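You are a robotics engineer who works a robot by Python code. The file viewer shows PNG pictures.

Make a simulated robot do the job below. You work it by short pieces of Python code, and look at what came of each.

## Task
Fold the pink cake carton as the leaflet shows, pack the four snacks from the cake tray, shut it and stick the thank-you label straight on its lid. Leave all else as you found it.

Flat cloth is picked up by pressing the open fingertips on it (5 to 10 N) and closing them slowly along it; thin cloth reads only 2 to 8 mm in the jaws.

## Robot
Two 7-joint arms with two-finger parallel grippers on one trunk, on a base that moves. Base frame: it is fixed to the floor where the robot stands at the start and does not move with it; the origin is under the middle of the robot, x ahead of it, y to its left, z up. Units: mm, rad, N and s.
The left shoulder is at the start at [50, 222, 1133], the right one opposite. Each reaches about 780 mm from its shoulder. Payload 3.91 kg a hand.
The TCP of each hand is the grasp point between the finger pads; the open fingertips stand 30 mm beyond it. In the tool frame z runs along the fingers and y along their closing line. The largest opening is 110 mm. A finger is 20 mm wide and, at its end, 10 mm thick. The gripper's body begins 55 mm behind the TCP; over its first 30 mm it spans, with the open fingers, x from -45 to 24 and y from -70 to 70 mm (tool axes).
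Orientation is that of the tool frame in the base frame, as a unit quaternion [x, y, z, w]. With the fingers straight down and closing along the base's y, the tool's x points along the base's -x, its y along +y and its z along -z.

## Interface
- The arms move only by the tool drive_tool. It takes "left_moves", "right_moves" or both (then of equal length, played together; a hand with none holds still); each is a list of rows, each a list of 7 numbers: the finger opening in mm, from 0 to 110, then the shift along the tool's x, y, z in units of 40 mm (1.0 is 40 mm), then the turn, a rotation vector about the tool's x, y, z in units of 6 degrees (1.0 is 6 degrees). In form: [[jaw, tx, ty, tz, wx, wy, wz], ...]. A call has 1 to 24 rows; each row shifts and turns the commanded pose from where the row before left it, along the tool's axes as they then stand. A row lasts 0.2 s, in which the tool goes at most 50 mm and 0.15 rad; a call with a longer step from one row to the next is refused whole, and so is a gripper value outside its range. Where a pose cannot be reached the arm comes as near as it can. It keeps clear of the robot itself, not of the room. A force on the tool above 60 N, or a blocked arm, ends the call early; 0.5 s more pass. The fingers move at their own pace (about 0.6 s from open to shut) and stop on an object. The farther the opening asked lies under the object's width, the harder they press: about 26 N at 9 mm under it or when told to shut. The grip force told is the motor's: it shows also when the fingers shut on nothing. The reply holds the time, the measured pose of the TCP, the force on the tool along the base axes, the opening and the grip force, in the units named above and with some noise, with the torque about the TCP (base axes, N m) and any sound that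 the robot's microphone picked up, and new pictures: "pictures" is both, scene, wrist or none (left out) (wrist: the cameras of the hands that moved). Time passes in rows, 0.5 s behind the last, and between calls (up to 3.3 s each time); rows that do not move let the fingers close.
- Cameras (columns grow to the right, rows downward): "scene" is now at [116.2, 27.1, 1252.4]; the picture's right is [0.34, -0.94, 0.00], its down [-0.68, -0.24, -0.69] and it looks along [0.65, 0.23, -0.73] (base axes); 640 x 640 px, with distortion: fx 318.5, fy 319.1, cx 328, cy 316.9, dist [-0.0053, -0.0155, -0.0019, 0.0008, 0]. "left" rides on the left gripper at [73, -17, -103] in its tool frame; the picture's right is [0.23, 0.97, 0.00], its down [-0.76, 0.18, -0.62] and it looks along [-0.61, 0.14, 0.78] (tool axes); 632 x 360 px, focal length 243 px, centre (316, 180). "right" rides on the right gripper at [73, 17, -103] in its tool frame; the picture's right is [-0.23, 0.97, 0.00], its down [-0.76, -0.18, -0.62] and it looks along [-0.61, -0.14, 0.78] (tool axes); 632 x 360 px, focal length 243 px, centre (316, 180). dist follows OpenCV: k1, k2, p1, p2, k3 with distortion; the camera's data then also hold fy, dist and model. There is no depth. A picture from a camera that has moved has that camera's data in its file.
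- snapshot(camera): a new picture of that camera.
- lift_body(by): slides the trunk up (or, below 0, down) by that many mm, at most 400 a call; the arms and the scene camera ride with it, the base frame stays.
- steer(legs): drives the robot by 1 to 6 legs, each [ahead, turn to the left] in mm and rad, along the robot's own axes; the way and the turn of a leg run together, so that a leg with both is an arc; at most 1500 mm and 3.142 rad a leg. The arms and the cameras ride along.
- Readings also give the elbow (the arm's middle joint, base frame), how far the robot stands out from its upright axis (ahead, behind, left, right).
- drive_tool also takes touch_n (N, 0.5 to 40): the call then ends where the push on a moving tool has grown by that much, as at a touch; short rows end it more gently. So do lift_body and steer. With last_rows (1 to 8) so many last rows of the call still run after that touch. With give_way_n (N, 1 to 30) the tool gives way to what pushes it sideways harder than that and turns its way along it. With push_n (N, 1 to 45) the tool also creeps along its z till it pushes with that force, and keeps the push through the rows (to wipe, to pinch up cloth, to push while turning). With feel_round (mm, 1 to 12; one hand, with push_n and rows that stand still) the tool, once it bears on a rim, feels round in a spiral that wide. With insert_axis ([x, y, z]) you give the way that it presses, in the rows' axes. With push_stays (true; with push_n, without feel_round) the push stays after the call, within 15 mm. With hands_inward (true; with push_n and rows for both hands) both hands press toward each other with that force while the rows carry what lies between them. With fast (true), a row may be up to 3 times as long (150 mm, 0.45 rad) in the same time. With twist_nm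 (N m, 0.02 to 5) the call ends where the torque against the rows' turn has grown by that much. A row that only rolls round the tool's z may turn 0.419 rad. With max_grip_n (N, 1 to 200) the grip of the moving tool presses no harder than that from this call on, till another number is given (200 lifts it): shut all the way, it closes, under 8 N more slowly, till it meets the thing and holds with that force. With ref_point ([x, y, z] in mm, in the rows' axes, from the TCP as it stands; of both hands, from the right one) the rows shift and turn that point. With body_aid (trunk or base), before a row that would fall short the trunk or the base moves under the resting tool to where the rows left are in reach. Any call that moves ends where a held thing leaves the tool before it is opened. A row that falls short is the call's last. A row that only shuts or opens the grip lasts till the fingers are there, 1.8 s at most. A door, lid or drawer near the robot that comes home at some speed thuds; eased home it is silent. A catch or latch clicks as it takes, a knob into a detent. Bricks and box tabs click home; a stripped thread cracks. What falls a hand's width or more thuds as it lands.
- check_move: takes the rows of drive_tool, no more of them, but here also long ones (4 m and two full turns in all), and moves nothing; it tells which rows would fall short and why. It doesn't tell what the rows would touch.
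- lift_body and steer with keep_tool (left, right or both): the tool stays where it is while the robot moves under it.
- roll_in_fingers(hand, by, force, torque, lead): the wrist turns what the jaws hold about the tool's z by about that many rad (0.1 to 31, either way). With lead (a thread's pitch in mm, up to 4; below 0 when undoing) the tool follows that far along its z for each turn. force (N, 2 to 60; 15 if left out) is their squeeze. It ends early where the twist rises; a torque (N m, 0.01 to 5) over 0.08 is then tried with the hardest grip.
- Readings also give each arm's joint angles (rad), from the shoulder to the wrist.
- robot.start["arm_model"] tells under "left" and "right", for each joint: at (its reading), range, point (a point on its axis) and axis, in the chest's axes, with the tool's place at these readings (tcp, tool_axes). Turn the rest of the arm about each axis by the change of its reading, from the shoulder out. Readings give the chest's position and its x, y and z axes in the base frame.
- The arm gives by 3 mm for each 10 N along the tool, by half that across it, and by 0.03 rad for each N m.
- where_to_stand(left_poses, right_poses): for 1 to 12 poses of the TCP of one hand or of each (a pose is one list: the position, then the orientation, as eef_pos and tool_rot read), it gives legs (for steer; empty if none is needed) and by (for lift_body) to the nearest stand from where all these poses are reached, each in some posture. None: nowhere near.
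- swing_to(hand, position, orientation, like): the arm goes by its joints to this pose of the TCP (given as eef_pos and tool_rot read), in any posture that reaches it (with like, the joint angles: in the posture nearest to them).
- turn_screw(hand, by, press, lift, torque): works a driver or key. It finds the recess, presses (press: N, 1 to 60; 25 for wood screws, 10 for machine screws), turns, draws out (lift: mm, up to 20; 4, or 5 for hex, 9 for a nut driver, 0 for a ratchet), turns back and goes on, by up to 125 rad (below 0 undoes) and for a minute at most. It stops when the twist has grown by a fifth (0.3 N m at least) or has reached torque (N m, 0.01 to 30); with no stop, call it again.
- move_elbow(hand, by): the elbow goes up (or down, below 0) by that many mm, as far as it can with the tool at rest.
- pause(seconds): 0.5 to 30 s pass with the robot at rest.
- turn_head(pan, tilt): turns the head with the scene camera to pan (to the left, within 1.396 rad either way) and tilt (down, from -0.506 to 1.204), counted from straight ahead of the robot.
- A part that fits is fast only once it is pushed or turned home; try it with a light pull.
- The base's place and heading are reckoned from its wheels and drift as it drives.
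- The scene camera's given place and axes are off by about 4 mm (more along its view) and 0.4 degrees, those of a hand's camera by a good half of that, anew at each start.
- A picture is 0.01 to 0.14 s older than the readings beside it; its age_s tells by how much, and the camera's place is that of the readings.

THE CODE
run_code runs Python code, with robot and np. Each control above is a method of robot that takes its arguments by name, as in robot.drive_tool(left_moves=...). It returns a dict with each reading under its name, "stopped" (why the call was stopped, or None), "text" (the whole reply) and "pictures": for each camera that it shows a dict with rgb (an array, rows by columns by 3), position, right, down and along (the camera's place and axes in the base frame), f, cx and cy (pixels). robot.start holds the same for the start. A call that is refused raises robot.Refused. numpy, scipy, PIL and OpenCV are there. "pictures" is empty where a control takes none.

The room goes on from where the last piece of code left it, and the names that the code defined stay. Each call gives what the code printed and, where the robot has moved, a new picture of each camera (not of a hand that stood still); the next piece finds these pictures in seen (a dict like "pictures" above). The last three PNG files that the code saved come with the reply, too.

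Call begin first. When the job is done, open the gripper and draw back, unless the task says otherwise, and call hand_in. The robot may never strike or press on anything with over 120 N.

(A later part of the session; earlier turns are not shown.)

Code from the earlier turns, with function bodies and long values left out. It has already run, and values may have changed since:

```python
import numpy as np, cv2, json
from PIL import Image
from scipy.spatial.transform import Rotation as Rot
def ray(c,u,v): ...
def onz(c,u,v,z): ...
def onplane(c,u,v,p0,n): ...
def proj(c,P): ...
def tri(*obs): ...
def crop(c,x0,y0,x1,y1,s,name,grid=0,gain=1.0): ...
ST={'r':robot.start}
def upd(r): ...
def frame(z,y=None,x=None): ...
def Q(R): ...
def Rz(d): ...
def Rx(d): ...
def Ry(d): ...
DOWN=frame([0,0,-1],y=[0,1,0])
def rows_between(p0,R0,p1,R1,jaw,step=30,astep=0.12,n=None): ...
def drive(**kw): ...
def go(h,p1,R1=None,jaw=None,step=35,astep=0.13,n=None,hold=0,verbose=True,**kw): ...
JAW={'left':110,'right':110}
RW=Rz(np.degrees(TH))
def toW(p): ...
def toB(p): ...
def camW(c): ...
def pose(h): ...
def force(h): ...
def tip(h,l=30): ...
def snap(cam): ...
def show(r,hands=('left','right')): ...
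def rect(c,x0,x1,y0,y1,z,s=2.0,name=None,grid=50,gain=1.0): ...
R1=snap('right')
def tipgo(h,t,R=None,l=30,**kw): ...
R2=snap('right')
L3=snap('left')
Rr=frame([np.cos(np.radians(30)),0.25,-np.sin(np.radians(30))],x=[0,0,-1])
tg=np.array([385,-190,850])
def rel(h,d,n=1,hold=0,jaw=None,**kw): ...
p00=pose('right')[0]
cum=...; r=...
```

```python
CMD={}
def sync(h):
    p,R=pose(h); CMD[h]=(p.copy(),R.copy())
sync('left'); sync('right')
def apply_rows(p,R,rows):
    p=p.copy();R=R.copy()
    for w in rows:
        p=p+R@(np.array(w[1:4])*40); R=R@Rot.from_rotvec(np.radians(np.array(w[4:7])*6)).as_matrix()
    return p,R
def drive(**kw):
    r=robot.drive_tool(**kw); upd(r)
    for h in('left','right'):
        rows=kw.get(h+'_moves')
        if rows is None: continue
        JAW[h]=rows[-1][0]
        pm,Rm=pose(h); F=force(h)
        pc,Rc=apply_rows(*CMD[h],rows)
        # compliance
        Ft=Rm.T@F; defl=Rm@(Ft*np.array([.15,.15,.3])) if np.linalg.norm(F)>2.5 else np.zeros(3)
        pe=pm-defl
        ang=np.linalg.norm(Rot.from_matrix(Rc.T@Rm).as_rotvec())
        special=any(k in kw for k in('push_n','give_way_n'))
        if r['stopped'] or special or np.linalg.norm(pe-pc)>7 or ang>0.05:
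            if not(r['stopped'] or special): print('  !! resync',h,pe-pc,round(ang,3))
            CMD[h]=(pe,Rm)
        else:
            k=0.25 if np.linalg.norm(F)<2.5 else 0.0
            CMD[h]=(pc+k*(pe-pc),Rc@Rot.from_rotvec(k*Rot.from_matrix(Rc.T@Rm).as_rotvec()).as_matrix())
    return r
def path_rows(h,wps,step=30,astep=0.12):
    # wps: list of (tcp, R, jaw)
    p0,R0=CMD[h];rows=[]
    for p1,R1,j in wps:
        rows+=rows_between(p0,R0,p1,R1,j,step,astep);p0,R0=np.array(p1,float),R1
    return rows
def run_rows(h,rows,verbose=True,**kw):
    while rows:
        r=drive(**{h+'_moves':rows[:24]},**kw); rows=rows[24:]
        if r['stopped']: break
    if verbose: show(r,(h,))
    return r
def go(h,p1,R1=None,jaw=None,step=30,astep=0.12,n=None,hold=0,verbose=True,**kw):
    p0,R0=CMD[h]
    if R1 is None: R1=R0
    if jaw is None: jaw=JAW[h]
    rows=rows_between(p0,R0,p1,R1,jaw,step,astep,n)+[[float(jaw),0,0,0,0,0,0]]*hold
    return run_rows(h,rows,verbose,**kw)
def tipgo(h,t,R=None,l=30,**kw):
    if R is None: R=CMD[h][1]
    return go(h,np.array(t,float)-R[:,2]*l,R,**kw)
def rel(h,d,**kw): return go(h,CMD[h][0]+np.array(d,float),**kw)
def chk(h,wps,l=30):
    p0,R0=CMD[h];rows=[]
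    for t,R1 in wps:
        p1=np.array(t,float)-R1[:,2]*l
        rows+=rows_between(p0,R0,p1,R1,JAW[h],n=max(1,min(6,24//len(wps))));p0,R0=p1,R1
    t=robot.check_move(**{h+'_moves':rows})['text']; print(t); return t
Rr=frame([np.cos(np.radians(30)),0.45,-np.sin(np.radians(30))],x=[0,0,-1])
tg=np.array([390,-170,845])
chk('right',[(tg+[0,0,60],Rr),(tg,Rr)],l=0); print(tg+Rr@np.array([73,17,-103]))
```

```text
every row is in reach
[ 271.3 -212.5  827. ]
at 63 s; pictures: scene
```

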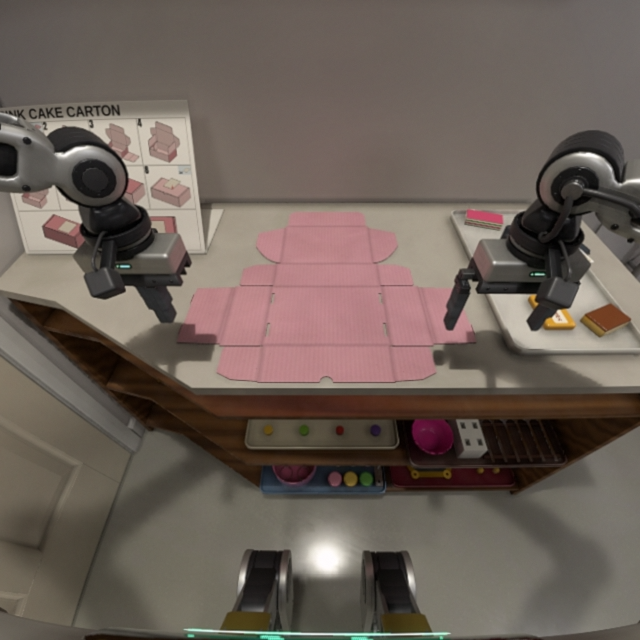

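```python
r=go('right',tg+[0,0,60],Rr)
r=go('right',tg,Rr,step=15,touch_n=6)
R3=snap('right')
crop(np.rot90(R3['rgb'],2),100,200,632,360,3,'a.png');
```

```text
t=65.8 stopped=None
 right: p=[ 389.8 -168.7  904.9] tip=[ 413.5 -156.3  891.3] z=[0.79, 0.41, -0.45] y=[-0.46, 0.89, -0.0] F=[-0.4  0.   0.8] open=109.5 g=0.1
t=68.7 stopped=None
 right: p=[ 388.7 -170.8  843.1] tip=[ 412.4 -158.5  829.4] z=[0.79, 0.41, -0.46] y=[-0.46, 0.89, -0.0] F=[-0.4 -0.8 -0.1] open=109.5 g=0.0
at 69 s; pictures: scene, right, a.png
```

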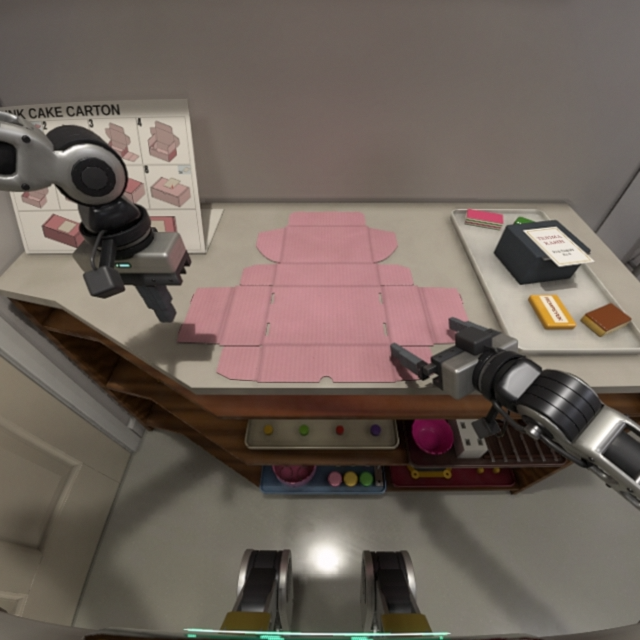

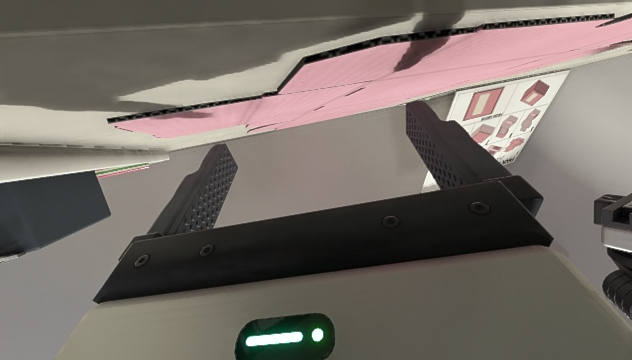

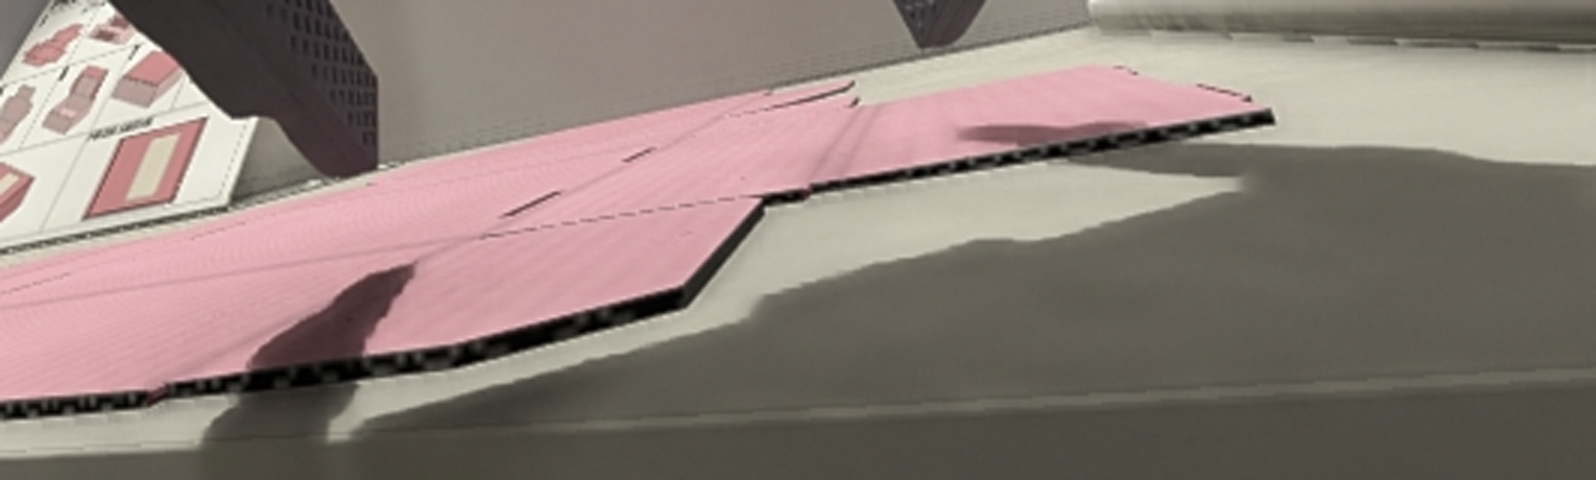

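```python
def unr(X,Y,x0,y0,s): # crop of 180-rotated hand picture -> pixel
    return 631-((X+.5)/s-.5+x0), 359-((Y+.5)/s-.5+y0)
print('ear corner',tri((R3,*unr(682,288,100,200,3)),(R2,*unr(520,495,100,130,4))))
print('ear corner2',tri((R3,*unr(455,343,100,200,3)),(R2,*unr(330,630,100,130,4))))
print('ear back corner',tri((R3,*unr(765,198,100,200,3)),(R2,*unr(512,235,100,130,4))))
print('inner corner',tri((R3,*unr(1268,108,100,200,3)),(R1,*unr(1046,452,0,130,2.5))))
print('inner back corner',tri((R3,*unr(1100,66,100,200,3)),(R1,*unr(878,160,0,130,2.5))))
print('spine',tri((R3,*unr(808,187,100,200,3)),(R1,*unr(786,543,0,130,2.5)),(R2,*unr(555,180,100,130,4))))
print('slot front',tri((R3,*unr(505,215,100,200,3)),(R1,*unr(463,560,0,130,2.5))))
print('back ear',tri((R3,*unr(856,100,100,200,3)),(R1,*unr(692,183,0,130,2.5))))
```

```text
ear corner (array([ 356.7, -178.2,  802.2]), [0.1096956504372159, 0.10969565043711256])
ear corner2 (array([ 344.4, -155. ,  802.5]), [0.44606861869324493, 0.446068618693118])
ear back corner (array([ 402.2, -177.9,  802.2]), [0.46873579926144004, 0.4687357992615031])
inner corner (array([ 420.7, -258.8,  801.7]), [0.45188953476813176, 0.4518895347680643])
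inner back corner (array([ 557.7, -259.8,  799.6]), [0.5605767731840822, 0.5605767731843585])
spine (array([ 416.1, -184.1,  800. ]), [0.8418367054098941, 1.2103952123940263, 1.2516130408172301])
slot front (array([ 433.7, -104. ,  800.9]), [0.9084142714520436, 0.9084142714520469])
back ear (array([ 564.4, -176.8,  801.9]), [2.4685769888517375, 2.468576988851767])
at 69 s; pictures: none, as the robot has not moved
```

```python
r=go('right',tg+[0,0,70],Rr,jaw=0)
r=tipgo('right',[310,-70,850],DOWN)
r=tipgo('left',[520,45,850],DOWN,jaw=70)
r=tipgo('left',[520,45,810],DOWN)
r=run_rows('left',[[70,0,0,0,0,0,0]]*6,push_n=12,push_stays=True)
r=tipgo('right',[322,-70,812],DOWN)
R4=snap('right'); L4=snap('left')
rect(R4,300,420,-200,20,802.3,6,'a.png',grid=10);
```

```text
t=69.8 stopped=None
 right: p=[ 391.3 -169.5  916.7] tip=[ 415.  -157.3  902.9] z=[0.79, 0.41, -0.46] y=[-0.46, 0.89, -0.0] F=[ 0.2  0.7 -0.2] open=0.3 g=19.6
t=72.1 stopped=None
 right: p=[310.6 -70.  880.1] tip=[310.7 -70.2 850.1] z=[0.0, -0.0, -1.0] y=[0.0, 1.0, -0.0] F=[-0.3 -0.2  0.6] open=0.3 g=19.4
  !! resync left [-92.1 132.3  33.8] 0.004
t=73.1 stopped=None
 left: p=[427.9 177.3 913.8] tip=[427.9 177.4 883.8] z=[0.0, 0.0, -1.0] y=[-0.0, 1.0, 0.0] F=[-0.7 -0.1  0.2] open=70.0 g=0.2
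  >> left hand out of reach, approached as far as the arm can: row 3 (row 3: joint 1, 2 at its end (1 is at the shoulder); short by 18.0 mm and 0.0 rad)
  !! resync left [-92.1 132.4  73.7] 0.002
t=73.4 stopped=None
 left: p=[427.9 177.4 913.7] tip=[427.8 177.4 883.7] z=[-0.0, 0.0, -1.0] y=[0.0, 1.0, 0.0] F=[-0.2 -0.2  1. ] open=70.0 g=0.1
  >> left hand out of reach, approached as far as the arm can: row 1 (row 1: joint 1, 2 at its end (1 is at the shoulder); short by 29.0 mm and 0.0 rad)
t=74.0 stopped=None
 left: p=[427.5 177.9 910.3] tip=[427.4 177.8 880.3] z=[-0.0, -0.01, -1.0] y=[0.0, 1.0, -0.01] F=[ 1.1  0.3 -0.6] open=70.0 g=0.0
  >> left hand out of reach, approached as far as the arm can: row 1 (row 1: joint 1, 2 at its end (1 is at the shoulder); short by 0.0 mm and 0.0 rad)
t=74.9 stopped=None
 right: p=[322.3 -69.6 842.3] tip=[322.4 -69.6 812.3] z=[0.01, -0.0, -1.0] y=[0.0, 1.0, -0.0] F=[-0.5  0.3 -0.5] open=0.3 g=19.6
at 75 s; pictures: scene, right, left, a.png
```

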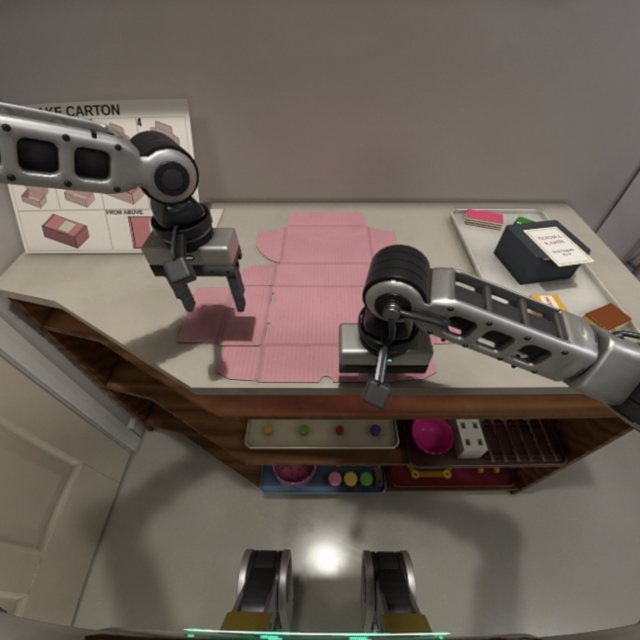

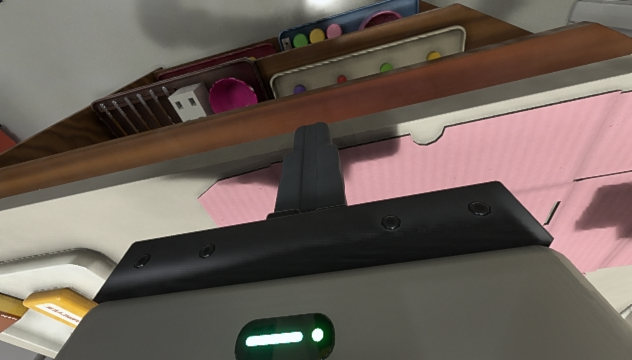

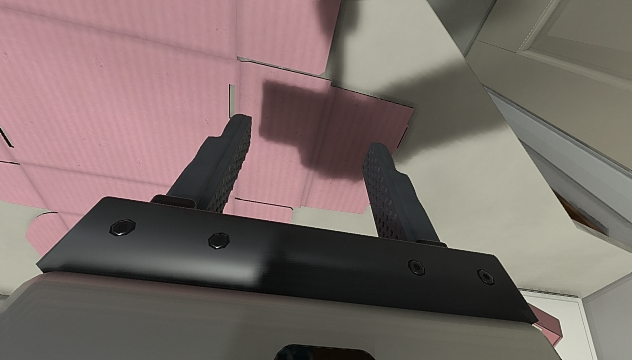

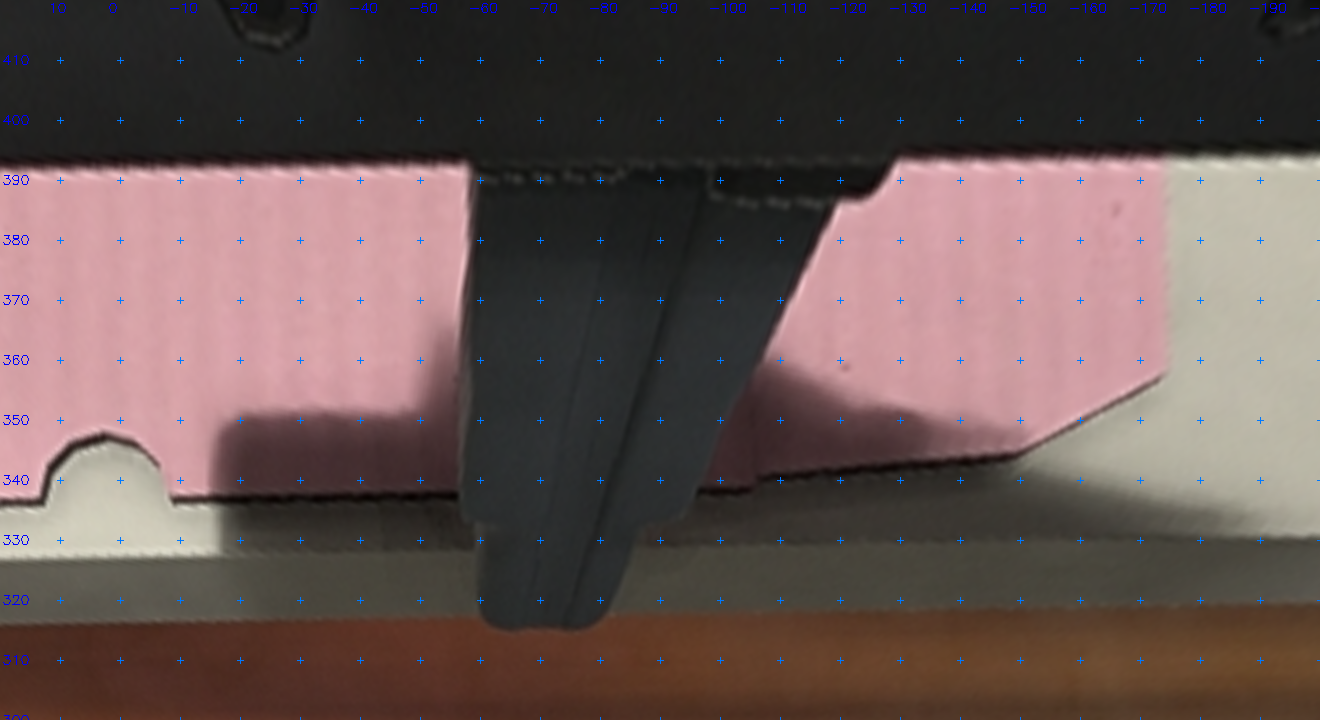

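```python
from scipy.optimize import least_squares
AM=robot.start['arm_model']
def chest():
    r=ST['r']; return toW(r['chest position']), RW.T@np.array(r['chest axes']).T
def fk_chest(h,q):
    m=AM[h];R=np.eye(3);t=np.zeros(3);pts=[]
    for i in range(7):
        a=np.array(m['axis'][i]);a=a/np.linalg.norm(a);c=np.array(m['point'][i])
        pts.append(R@c+t)
        Ri=Rot.from_rotvec(a*(q[i]-m['at'][i])).as_matrix()
        t=t+R@(c-Ri@c);R=R@Ri
    return R@np.array(m['tcp'])+t, R@np.array(m['tool_axes']).T, np.array(pts)
def fk(h,q,ch=None):
    cp,cR=ch or chest();p,R,pts=fk_chest(h,q)
    return cp+cR@p,cR@R,pts@cR.T+cp
def jq(h): return np.array(ST['r'][h+'_joint angles'])
for h in('left','right'):
    p_,R_,pts=fk(h,jq(h)); print(h,jq(h).round(2).tolist(),p_-pose(h)[0],np.degrees(Rot.from_matrix(R_.T@pose(h)[1]).as_rotvec()));print(pts)
def ik(h,p,R,q0,w=0.5,ch=None,margin=0.05):
    rg=np.array(AM[h]['range']);lo=rg[:,0]+margin;hi=rg[:,1]-margin
    q0=np.clip(q0,lo+1e-3,hi-1e-3)
    def f(q):
        pp,RR,_=fk(h,q,ch); return np.r_[pp-p,200*Rot.from_matrix(R.T@RR).as_rotvec(),w*(q-q0)]
    s=least_squares(f,q0,bounds=(lo,hi),max_nfev=60)
    return s.x,np.linalg.norm(s.fun[:6])
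def iks(h,p,R,n=14,ch=None,seed=0,pr=True):
    rg=np.array(AM[h]['range']);rs=np.random.RandomState(seed);out=[]
    for i in range(n):
        q,e=ik(h,p,R,rs.uniform(rg[:,0],rg[:,1])*0.8+0.1*(rg[:,0]+rg[:,1]),w=0.2,ch=ch)
        if e<1.5:
            mg=np.min(np.minimum(q-rg[:,0],rg[:,1]-q)); out.append((mg,q,fk(h,q,ch)[2][3]))
    out.sort(key=lambda a:-a[0])
    if pr:
        for mg,q,el in out: print(round(mg,2),np.round(q,2).tolist(),el)
    return out
_=iks('left',np.array([520,45,835.]),DOWN)
```

```text
left [-1.16, 2.56, 0.9, 1.68, 1.9, -1.11, 0.9] [ 0.3  0.8 -0.5] [ 0.1 -0.1  0. ]
[[  10.7  157.9 1129.3]
 [  10.5  222.3 1129.3]
 [  78.8  271.7 1159. ]
 [ 250.9  373.8 1220.3]
 [ 318.8  318.2 1185.7]
 [ 427.9  179.9 1100.1]
 [ 427.8  179.6 1045.1]]
right [0.92, 0.46, -1.19, 1.96, -2.09, 1.82, -1.82] [ 0.4 -0.3 -0.1] [-0.  -0.1  0.1]
[[  11.6 -157.7 1129.3]
 [  11.8 -222.  1129.3]
 [  75.7 -261.8 1081.2]
 [ 235.6 -338.   969.7]
 [ 275.1 -253.4  983.2]
 [ 321.9  -69.8 1032.2]
 [ 322.1  -69.8  977.2]]
0.49 [1.34, 0.09, -1.49, 0.86, -1.78, 1.46, -2.37] [ 300.9  229.5 1061.3]
0.48 [1.28, 0.08, -1.37, 0.86, -1.9, 1.51, -2.39] [ 297.6  227.7 1048.3]
0.48 [1.48, 0.07, -1.84, 0.86, -1.46, 1.31, -2.37] [ 307.2  226.  1097.8]
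0.47 [1.5, 0.07, -1.87, 0.86, -1.42, 1.29, -2.37] [ 307.6  224.9 1101.7]
0.46 [1.25, 0.07, -1.3, 0.86, -1.97, 1.54, -2.4] [ 295.4  225.8 1040.7]
0.25 [1.02, -0.08, -0.67, 0.86, 0.54, -1.76, 0.56] [271.5 187.4 989. ]
0.22 [0.98, -0.14, -0.51, 0.86, 0.36, -1.79, 0.49] [264.5 172.  981. ]
0.05 [0.92, -0.35, -0.03, 0.86, -0.19, -1.81, 0.25] [245.5 120.  976.5]
0.05 [0.92, -0.35, -0.03, 0.86, -0.19, -1.81, 0.25] [245.5 120.  976.5]
at 75 s; pictures: none, as the robot has not moved
```

```python
def swing(h,p,R,like=None):
    kw=dict(hand=h,position=toB(p).tolist(),orientation=Q(RW@R))
    if like is not None: kw['like']=[float(x) for x in like]
    r=upd(robot.swing_to(**kw)); CMD[h]=(np.array(p,float),R.copy()); show(r,(h,)); return r
r=tipgo('right',[310,-250,920],DOWN)
r=go('left',[330,330,1040],DOWN)
print(jq('left'))
o=iks('left',np.array([330,330,1040.]),DOWN)
```

```text
t=77.0 stopped=None
 right: p=[ 308.7 -249.7  950.9] tip=[ 308.6 -249.7  920.9] z=[-0.0, 0.0, -1.0] y=[-0.0, 1.0, 0.0] F=[ 0.1  0.8 -0.6] open=0.3 g=19.7
t=79.0 stopped=None
 left: p=[ 330.4  329.  1041. ] tip=[ 330.5  329.  1011. ] z=[0.0, -0.0, -1.0] y=[0.0, 1.0, -0.0] F=[ 0.5 -0.3 -0.5] open=70.0 g=0.1
[-0.6  1.9  0.8  2.   1.9 -1.6  0.7]
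0.1 [1.52, 1.26, -1.15, 1.99, -1.43, 1.91, -2.39] [ 118.6  500.2 1131.4]
0.05 [2.66, -0.29, 2.52, 1.99, 0.61, 0.98, 2.28] [ 160.1  149.  1377.3]
0.05 [1.39, 1.24, -1.0, 1.99, 1.68, -1.96, 0.76] [ 123.1  498.3 1119.4]
0.05 [1.39, 1.24, -1.0, 1.99, -1.46, 1.96, -2.38] [ 123.1  498.3 1119.3]
0.05 [1.39, 1.24, -1.0, 1.99, -1.46, 1.96, -2.38] [ 123.1  498.3 1119.3]
at 79 s; pictures: scene, right, left
```

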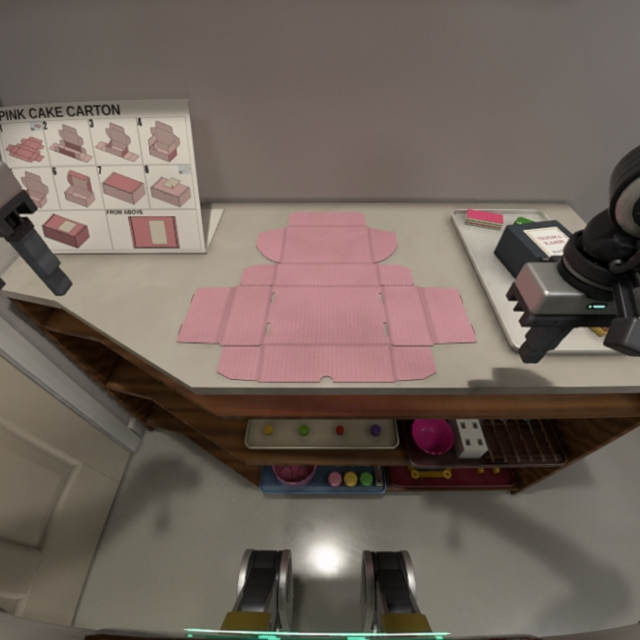

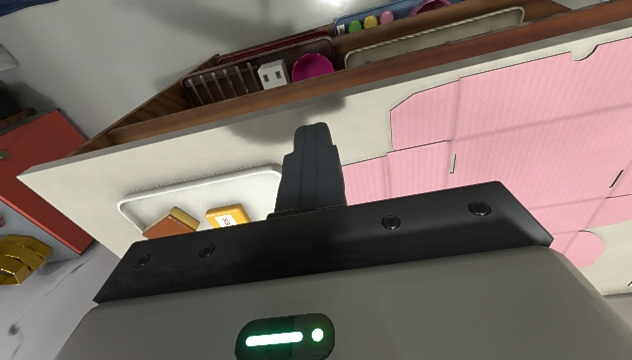

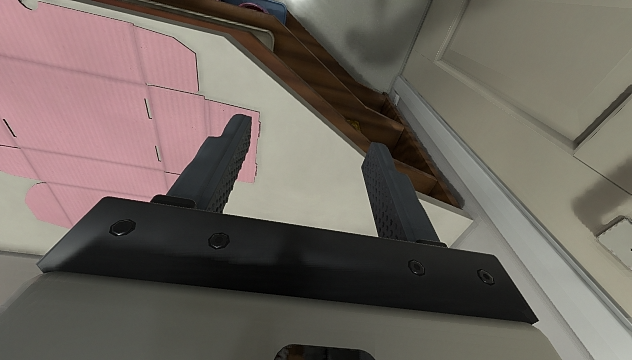

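```python
q,e=ik('left',np.array([340,330,1000.]),DOWN,np.array([1.6,1.26,-1.25,1.99,1.75,-1.87,0.76]));print(q.round(2).tolist(),e)
r=swing('left',np.array([340,330,1000.]),DOWN,q); print(jq('left').tolist())
r=go('right',[280,-300,1050],DOWN)
q,e=ik('right',np.array([290,-330,1030.]),DOWN,np.array([1.6,1.26,-1.25,1.99,1.75,-1.87,0.76]));print(q.round(2).tolist(),e)
print(jq('right').tolist())
```

```text
[1.52, 1.28, -1.31, 1.99, 1.65, -1.78, 0.72] 0.00023909914179728485
t=83.7 stopped=None
 left: p=[339.  331.  999.8] tip=[339.  331.1 969.8] z=[-0.0, 0.0, -1.0] y=[-0.0, 1.0, 0.0] F=[-1.3  0.  -1.2] open=70.0 g=0.0
[1.471, 1.271, -1.26, 1.995, 1.632, -1.78, 0.726]
t=85.0 stopped=None
 right: p=[ 279.9 -298.2 1048.8] tip=[ 279.8 -298.2 1018.8] z=[-0.0, 0.0, -1.0] y=[-0.0, 1.0, 0.0] F=[-0.4 -0.6  0.1] open=0.3 g=19.4
[1.57, 1.41, -1.26, 2.17, 1.75, -1.83, 0.78] 0.00042272747674479915
[1.281, 1.276, -0.846, 2.215, -1.36, 1.976, -2.187]
at 85 s; pictures: scene, right, left
```

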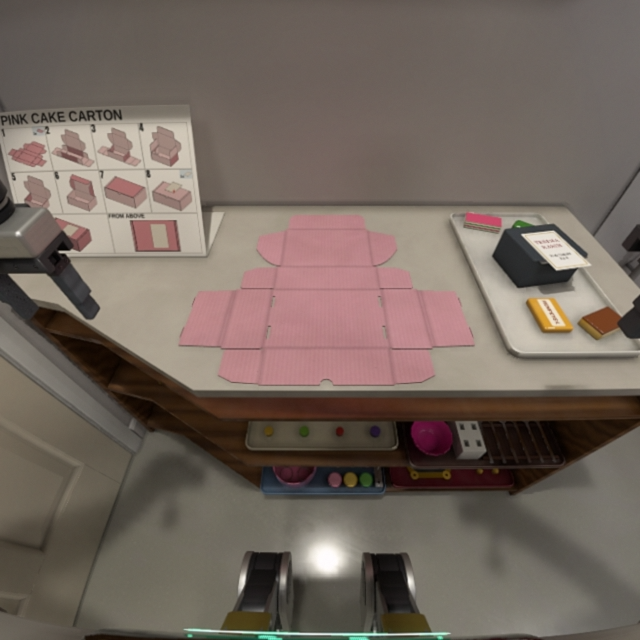

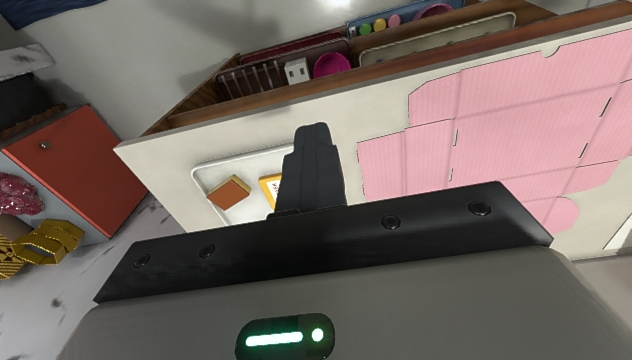

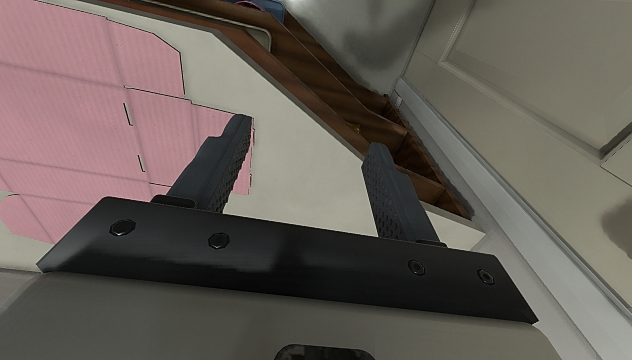

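```python
try:
    r=swing('right',np.array([290,-330,1030.]),DOWN,q)
except robot.Refused as e: print('refused',e)
print(jq('right').tolist())
r=upd(robot.steer(legs=[[60,0]])); sync('left');sync('right'); show(r); print(toW(r['chest position']), r['robot x, y, heading'])
```

```text
t=91.1 stopped=None
 right: p=[ 289.7 -329.4 1029.5] tip=[ 289.6 -329.3  999.5] z=[-0.0, 0.0, -1.0] y=[0.0, 1.0, 0.0] F=[-1.   0.4  1.2] open=0.3 g=19.6
[1.349, 1.391, -1.023, 2.164, 1.731, -1.866, 0.792]
t=92.4 stopped=None
 left: p=[ 401.9  329.7 1000. ] tip=[401.9 329.7 970. ] z=[0.0, 0.0, -1.0] y=[-0.0, 1.0, 0.0] F=[0.6 0.  0.4] open=70.0 g=0.0
 right: p=[ 349.  -329.5 1030.3] tip=[ 348.9 -329.4 1000.3] z=[-0.0, 0.0, -1.0] y=[0.0, 1.0, 0.0] F=[0.1 0.2 0.2] open=0.3 g=19.7
[  21.5    0.4 1135.2] [-7.3, 334.1, 0.087]
at 92 s; pictures: scene, right, left
```

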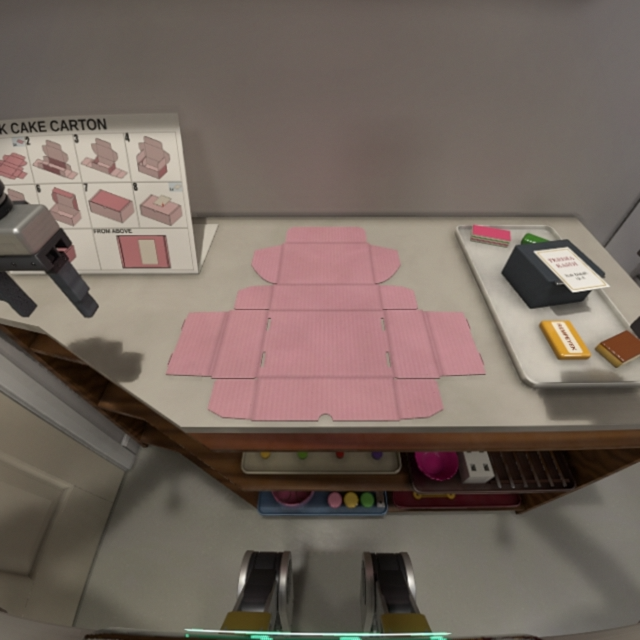

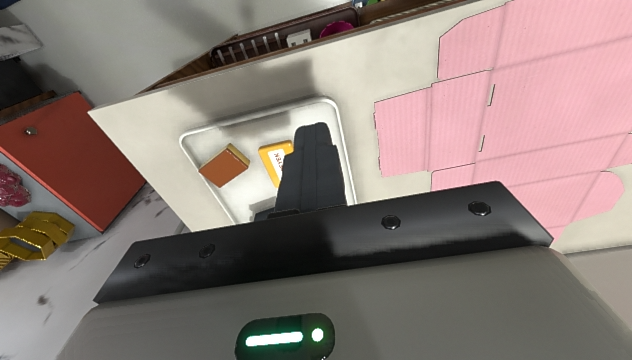

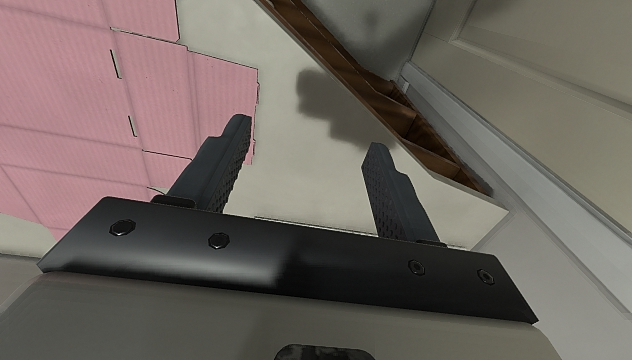

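```python
V=[]
def grab(h):
    c=snap(h); c['tool']=pose(h); c['cam']=h; V.append(c); return c
c=snap('scene');c['cam']='scene';S3=c
def tilt(yaw,fwd): return Rz(yaw)@Ry(-fwd)@DOWN
for t,R in [([470,-60,900],tilt(0,15)),([470,-100,900],tilt(75,20)),([600,-60,930],tilt(20,30)),([400,-150,900],tilt(-30,10))]:
    r=go('right',t,R,jaw=110,hold=2,verbose=False); grab('right'); print(r['stopped'],pose('right')[0])
r=go('right',[349,-330,1000],DOWN,verbose=False)
for t,R in [([470,60,900],tilt(0,15)),([470,100,900],tilt(-75,20)),([600,60,930],tilt(-20,30)),([400,150,900],tilt(30,10))]:
    r=go('left',t,R,jaw=110,hold=2,verbose=False); grab('left'); print(r['stopped'],pose('left')[0])
r=go('left',[349,330,1000],DOWN,verbose=False)
Image.fromarray(np.vstack([np.hstack([V[i]['rgb'],V[i+4]['rgb']]) for i in range(4)])).save('a.png')
```

```text
None [470.3 -61.1 901.5]
None [ 470.8 -100.2  899.7]
None [600.4 -60.4 930.6]
None [ 400.4 -149.6  902.8]
None [468.4  59.5 901.1]
None [470.  100.4 898.4]
None [600.3  59.7 929.7]
None [401.4 147.7 899.7]
at 117 s; pictures: scene, right, left, a.png
```

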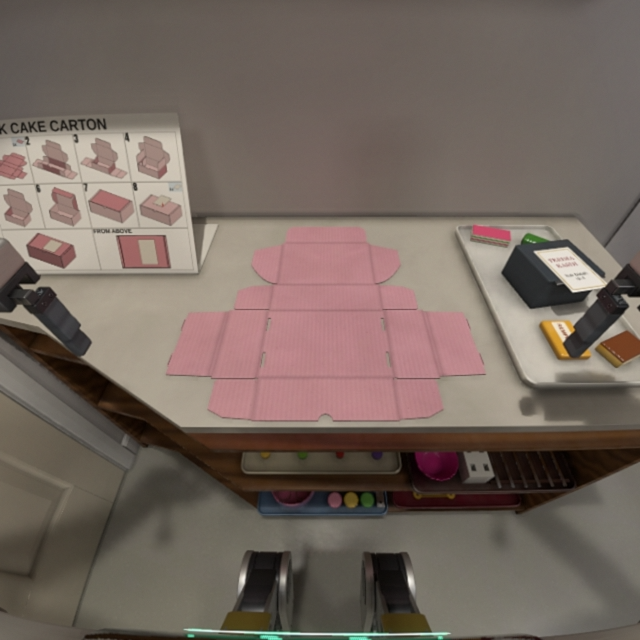

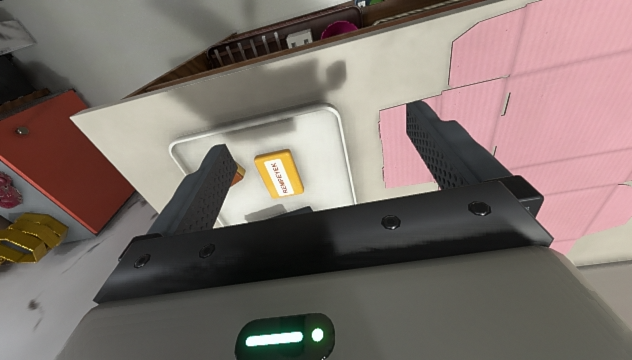

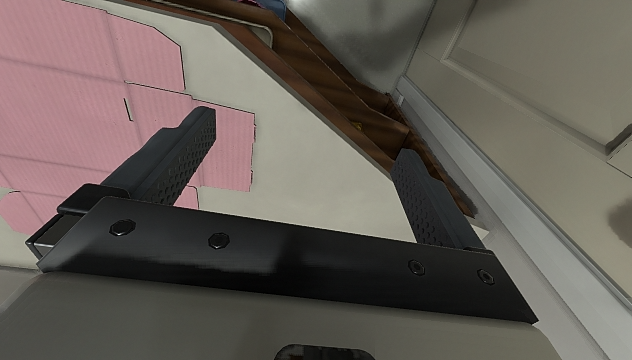

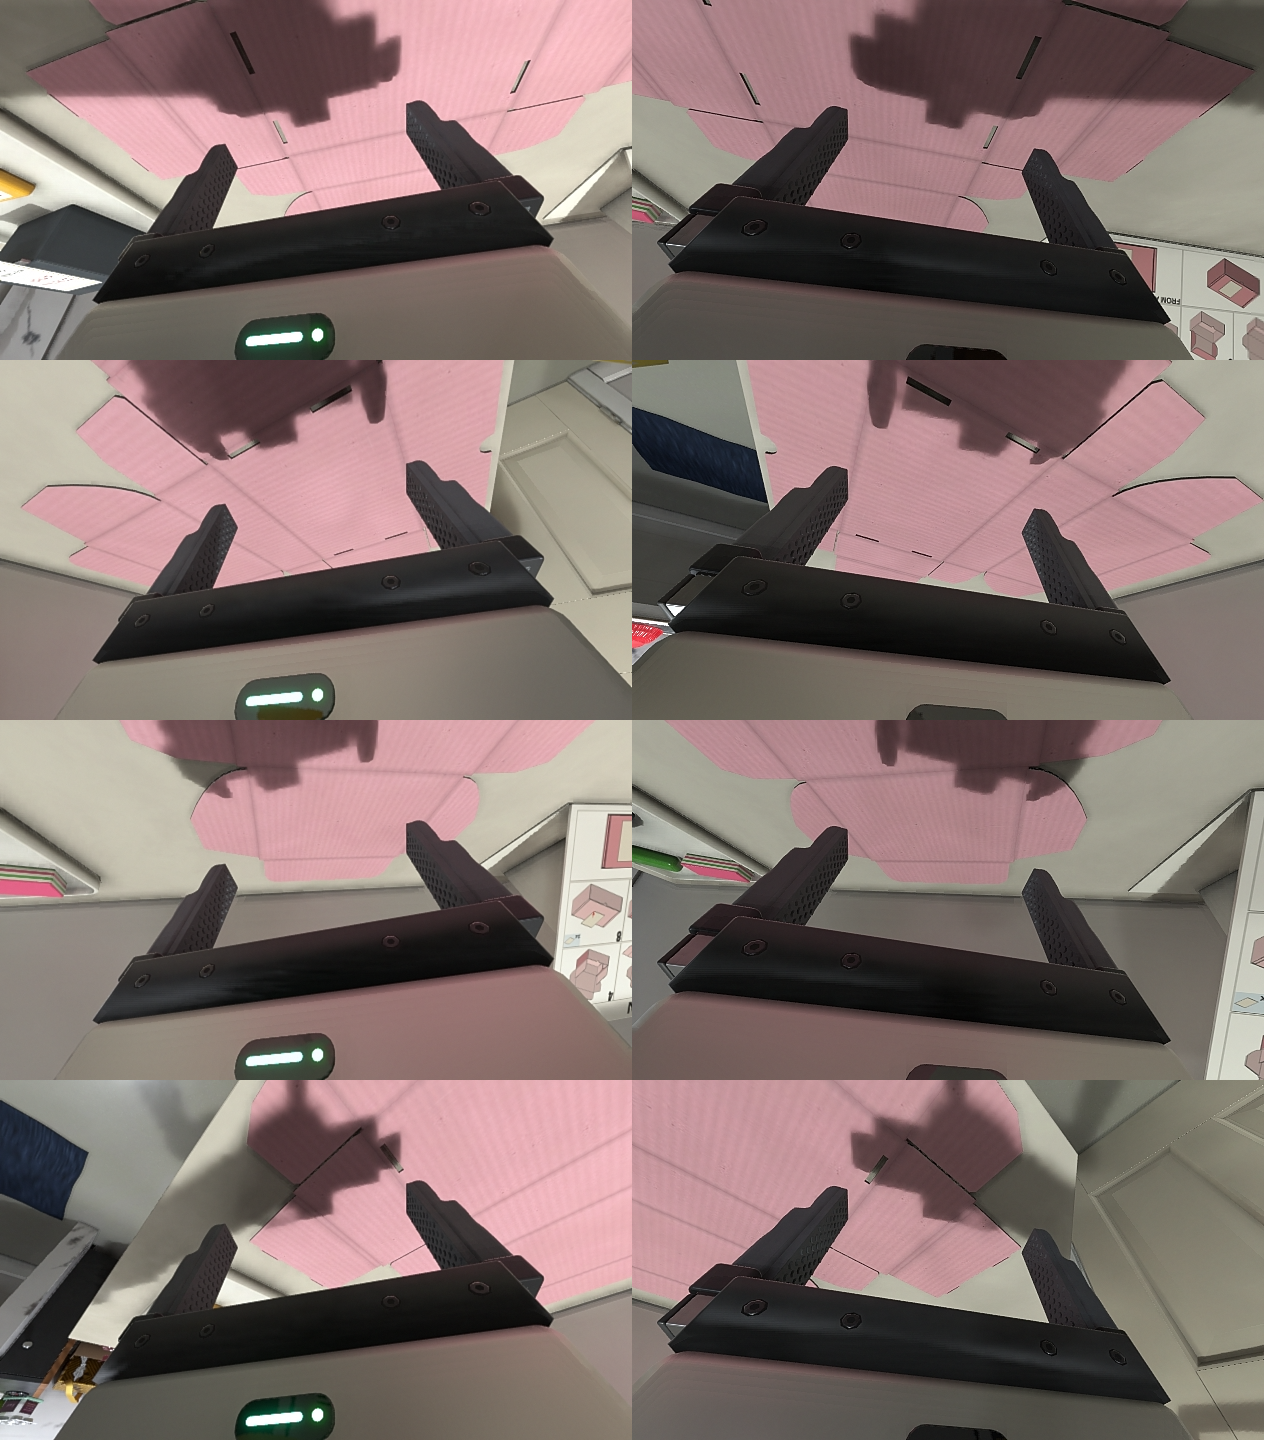

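```python
Va=grab('right');Vb=grab('left')
rect(V[0],400,640,-280,-60,802.3,5,'a.png',grid=10)
rect(V[1],480,850,-190,20,802.3,4,'b.png',grid=10)
rect(V[3],320,570,-280,-60,802.3,5,'c.png',grid=10);
```

```text
at 117 s; pictures: a.png, b.png, c.png
```

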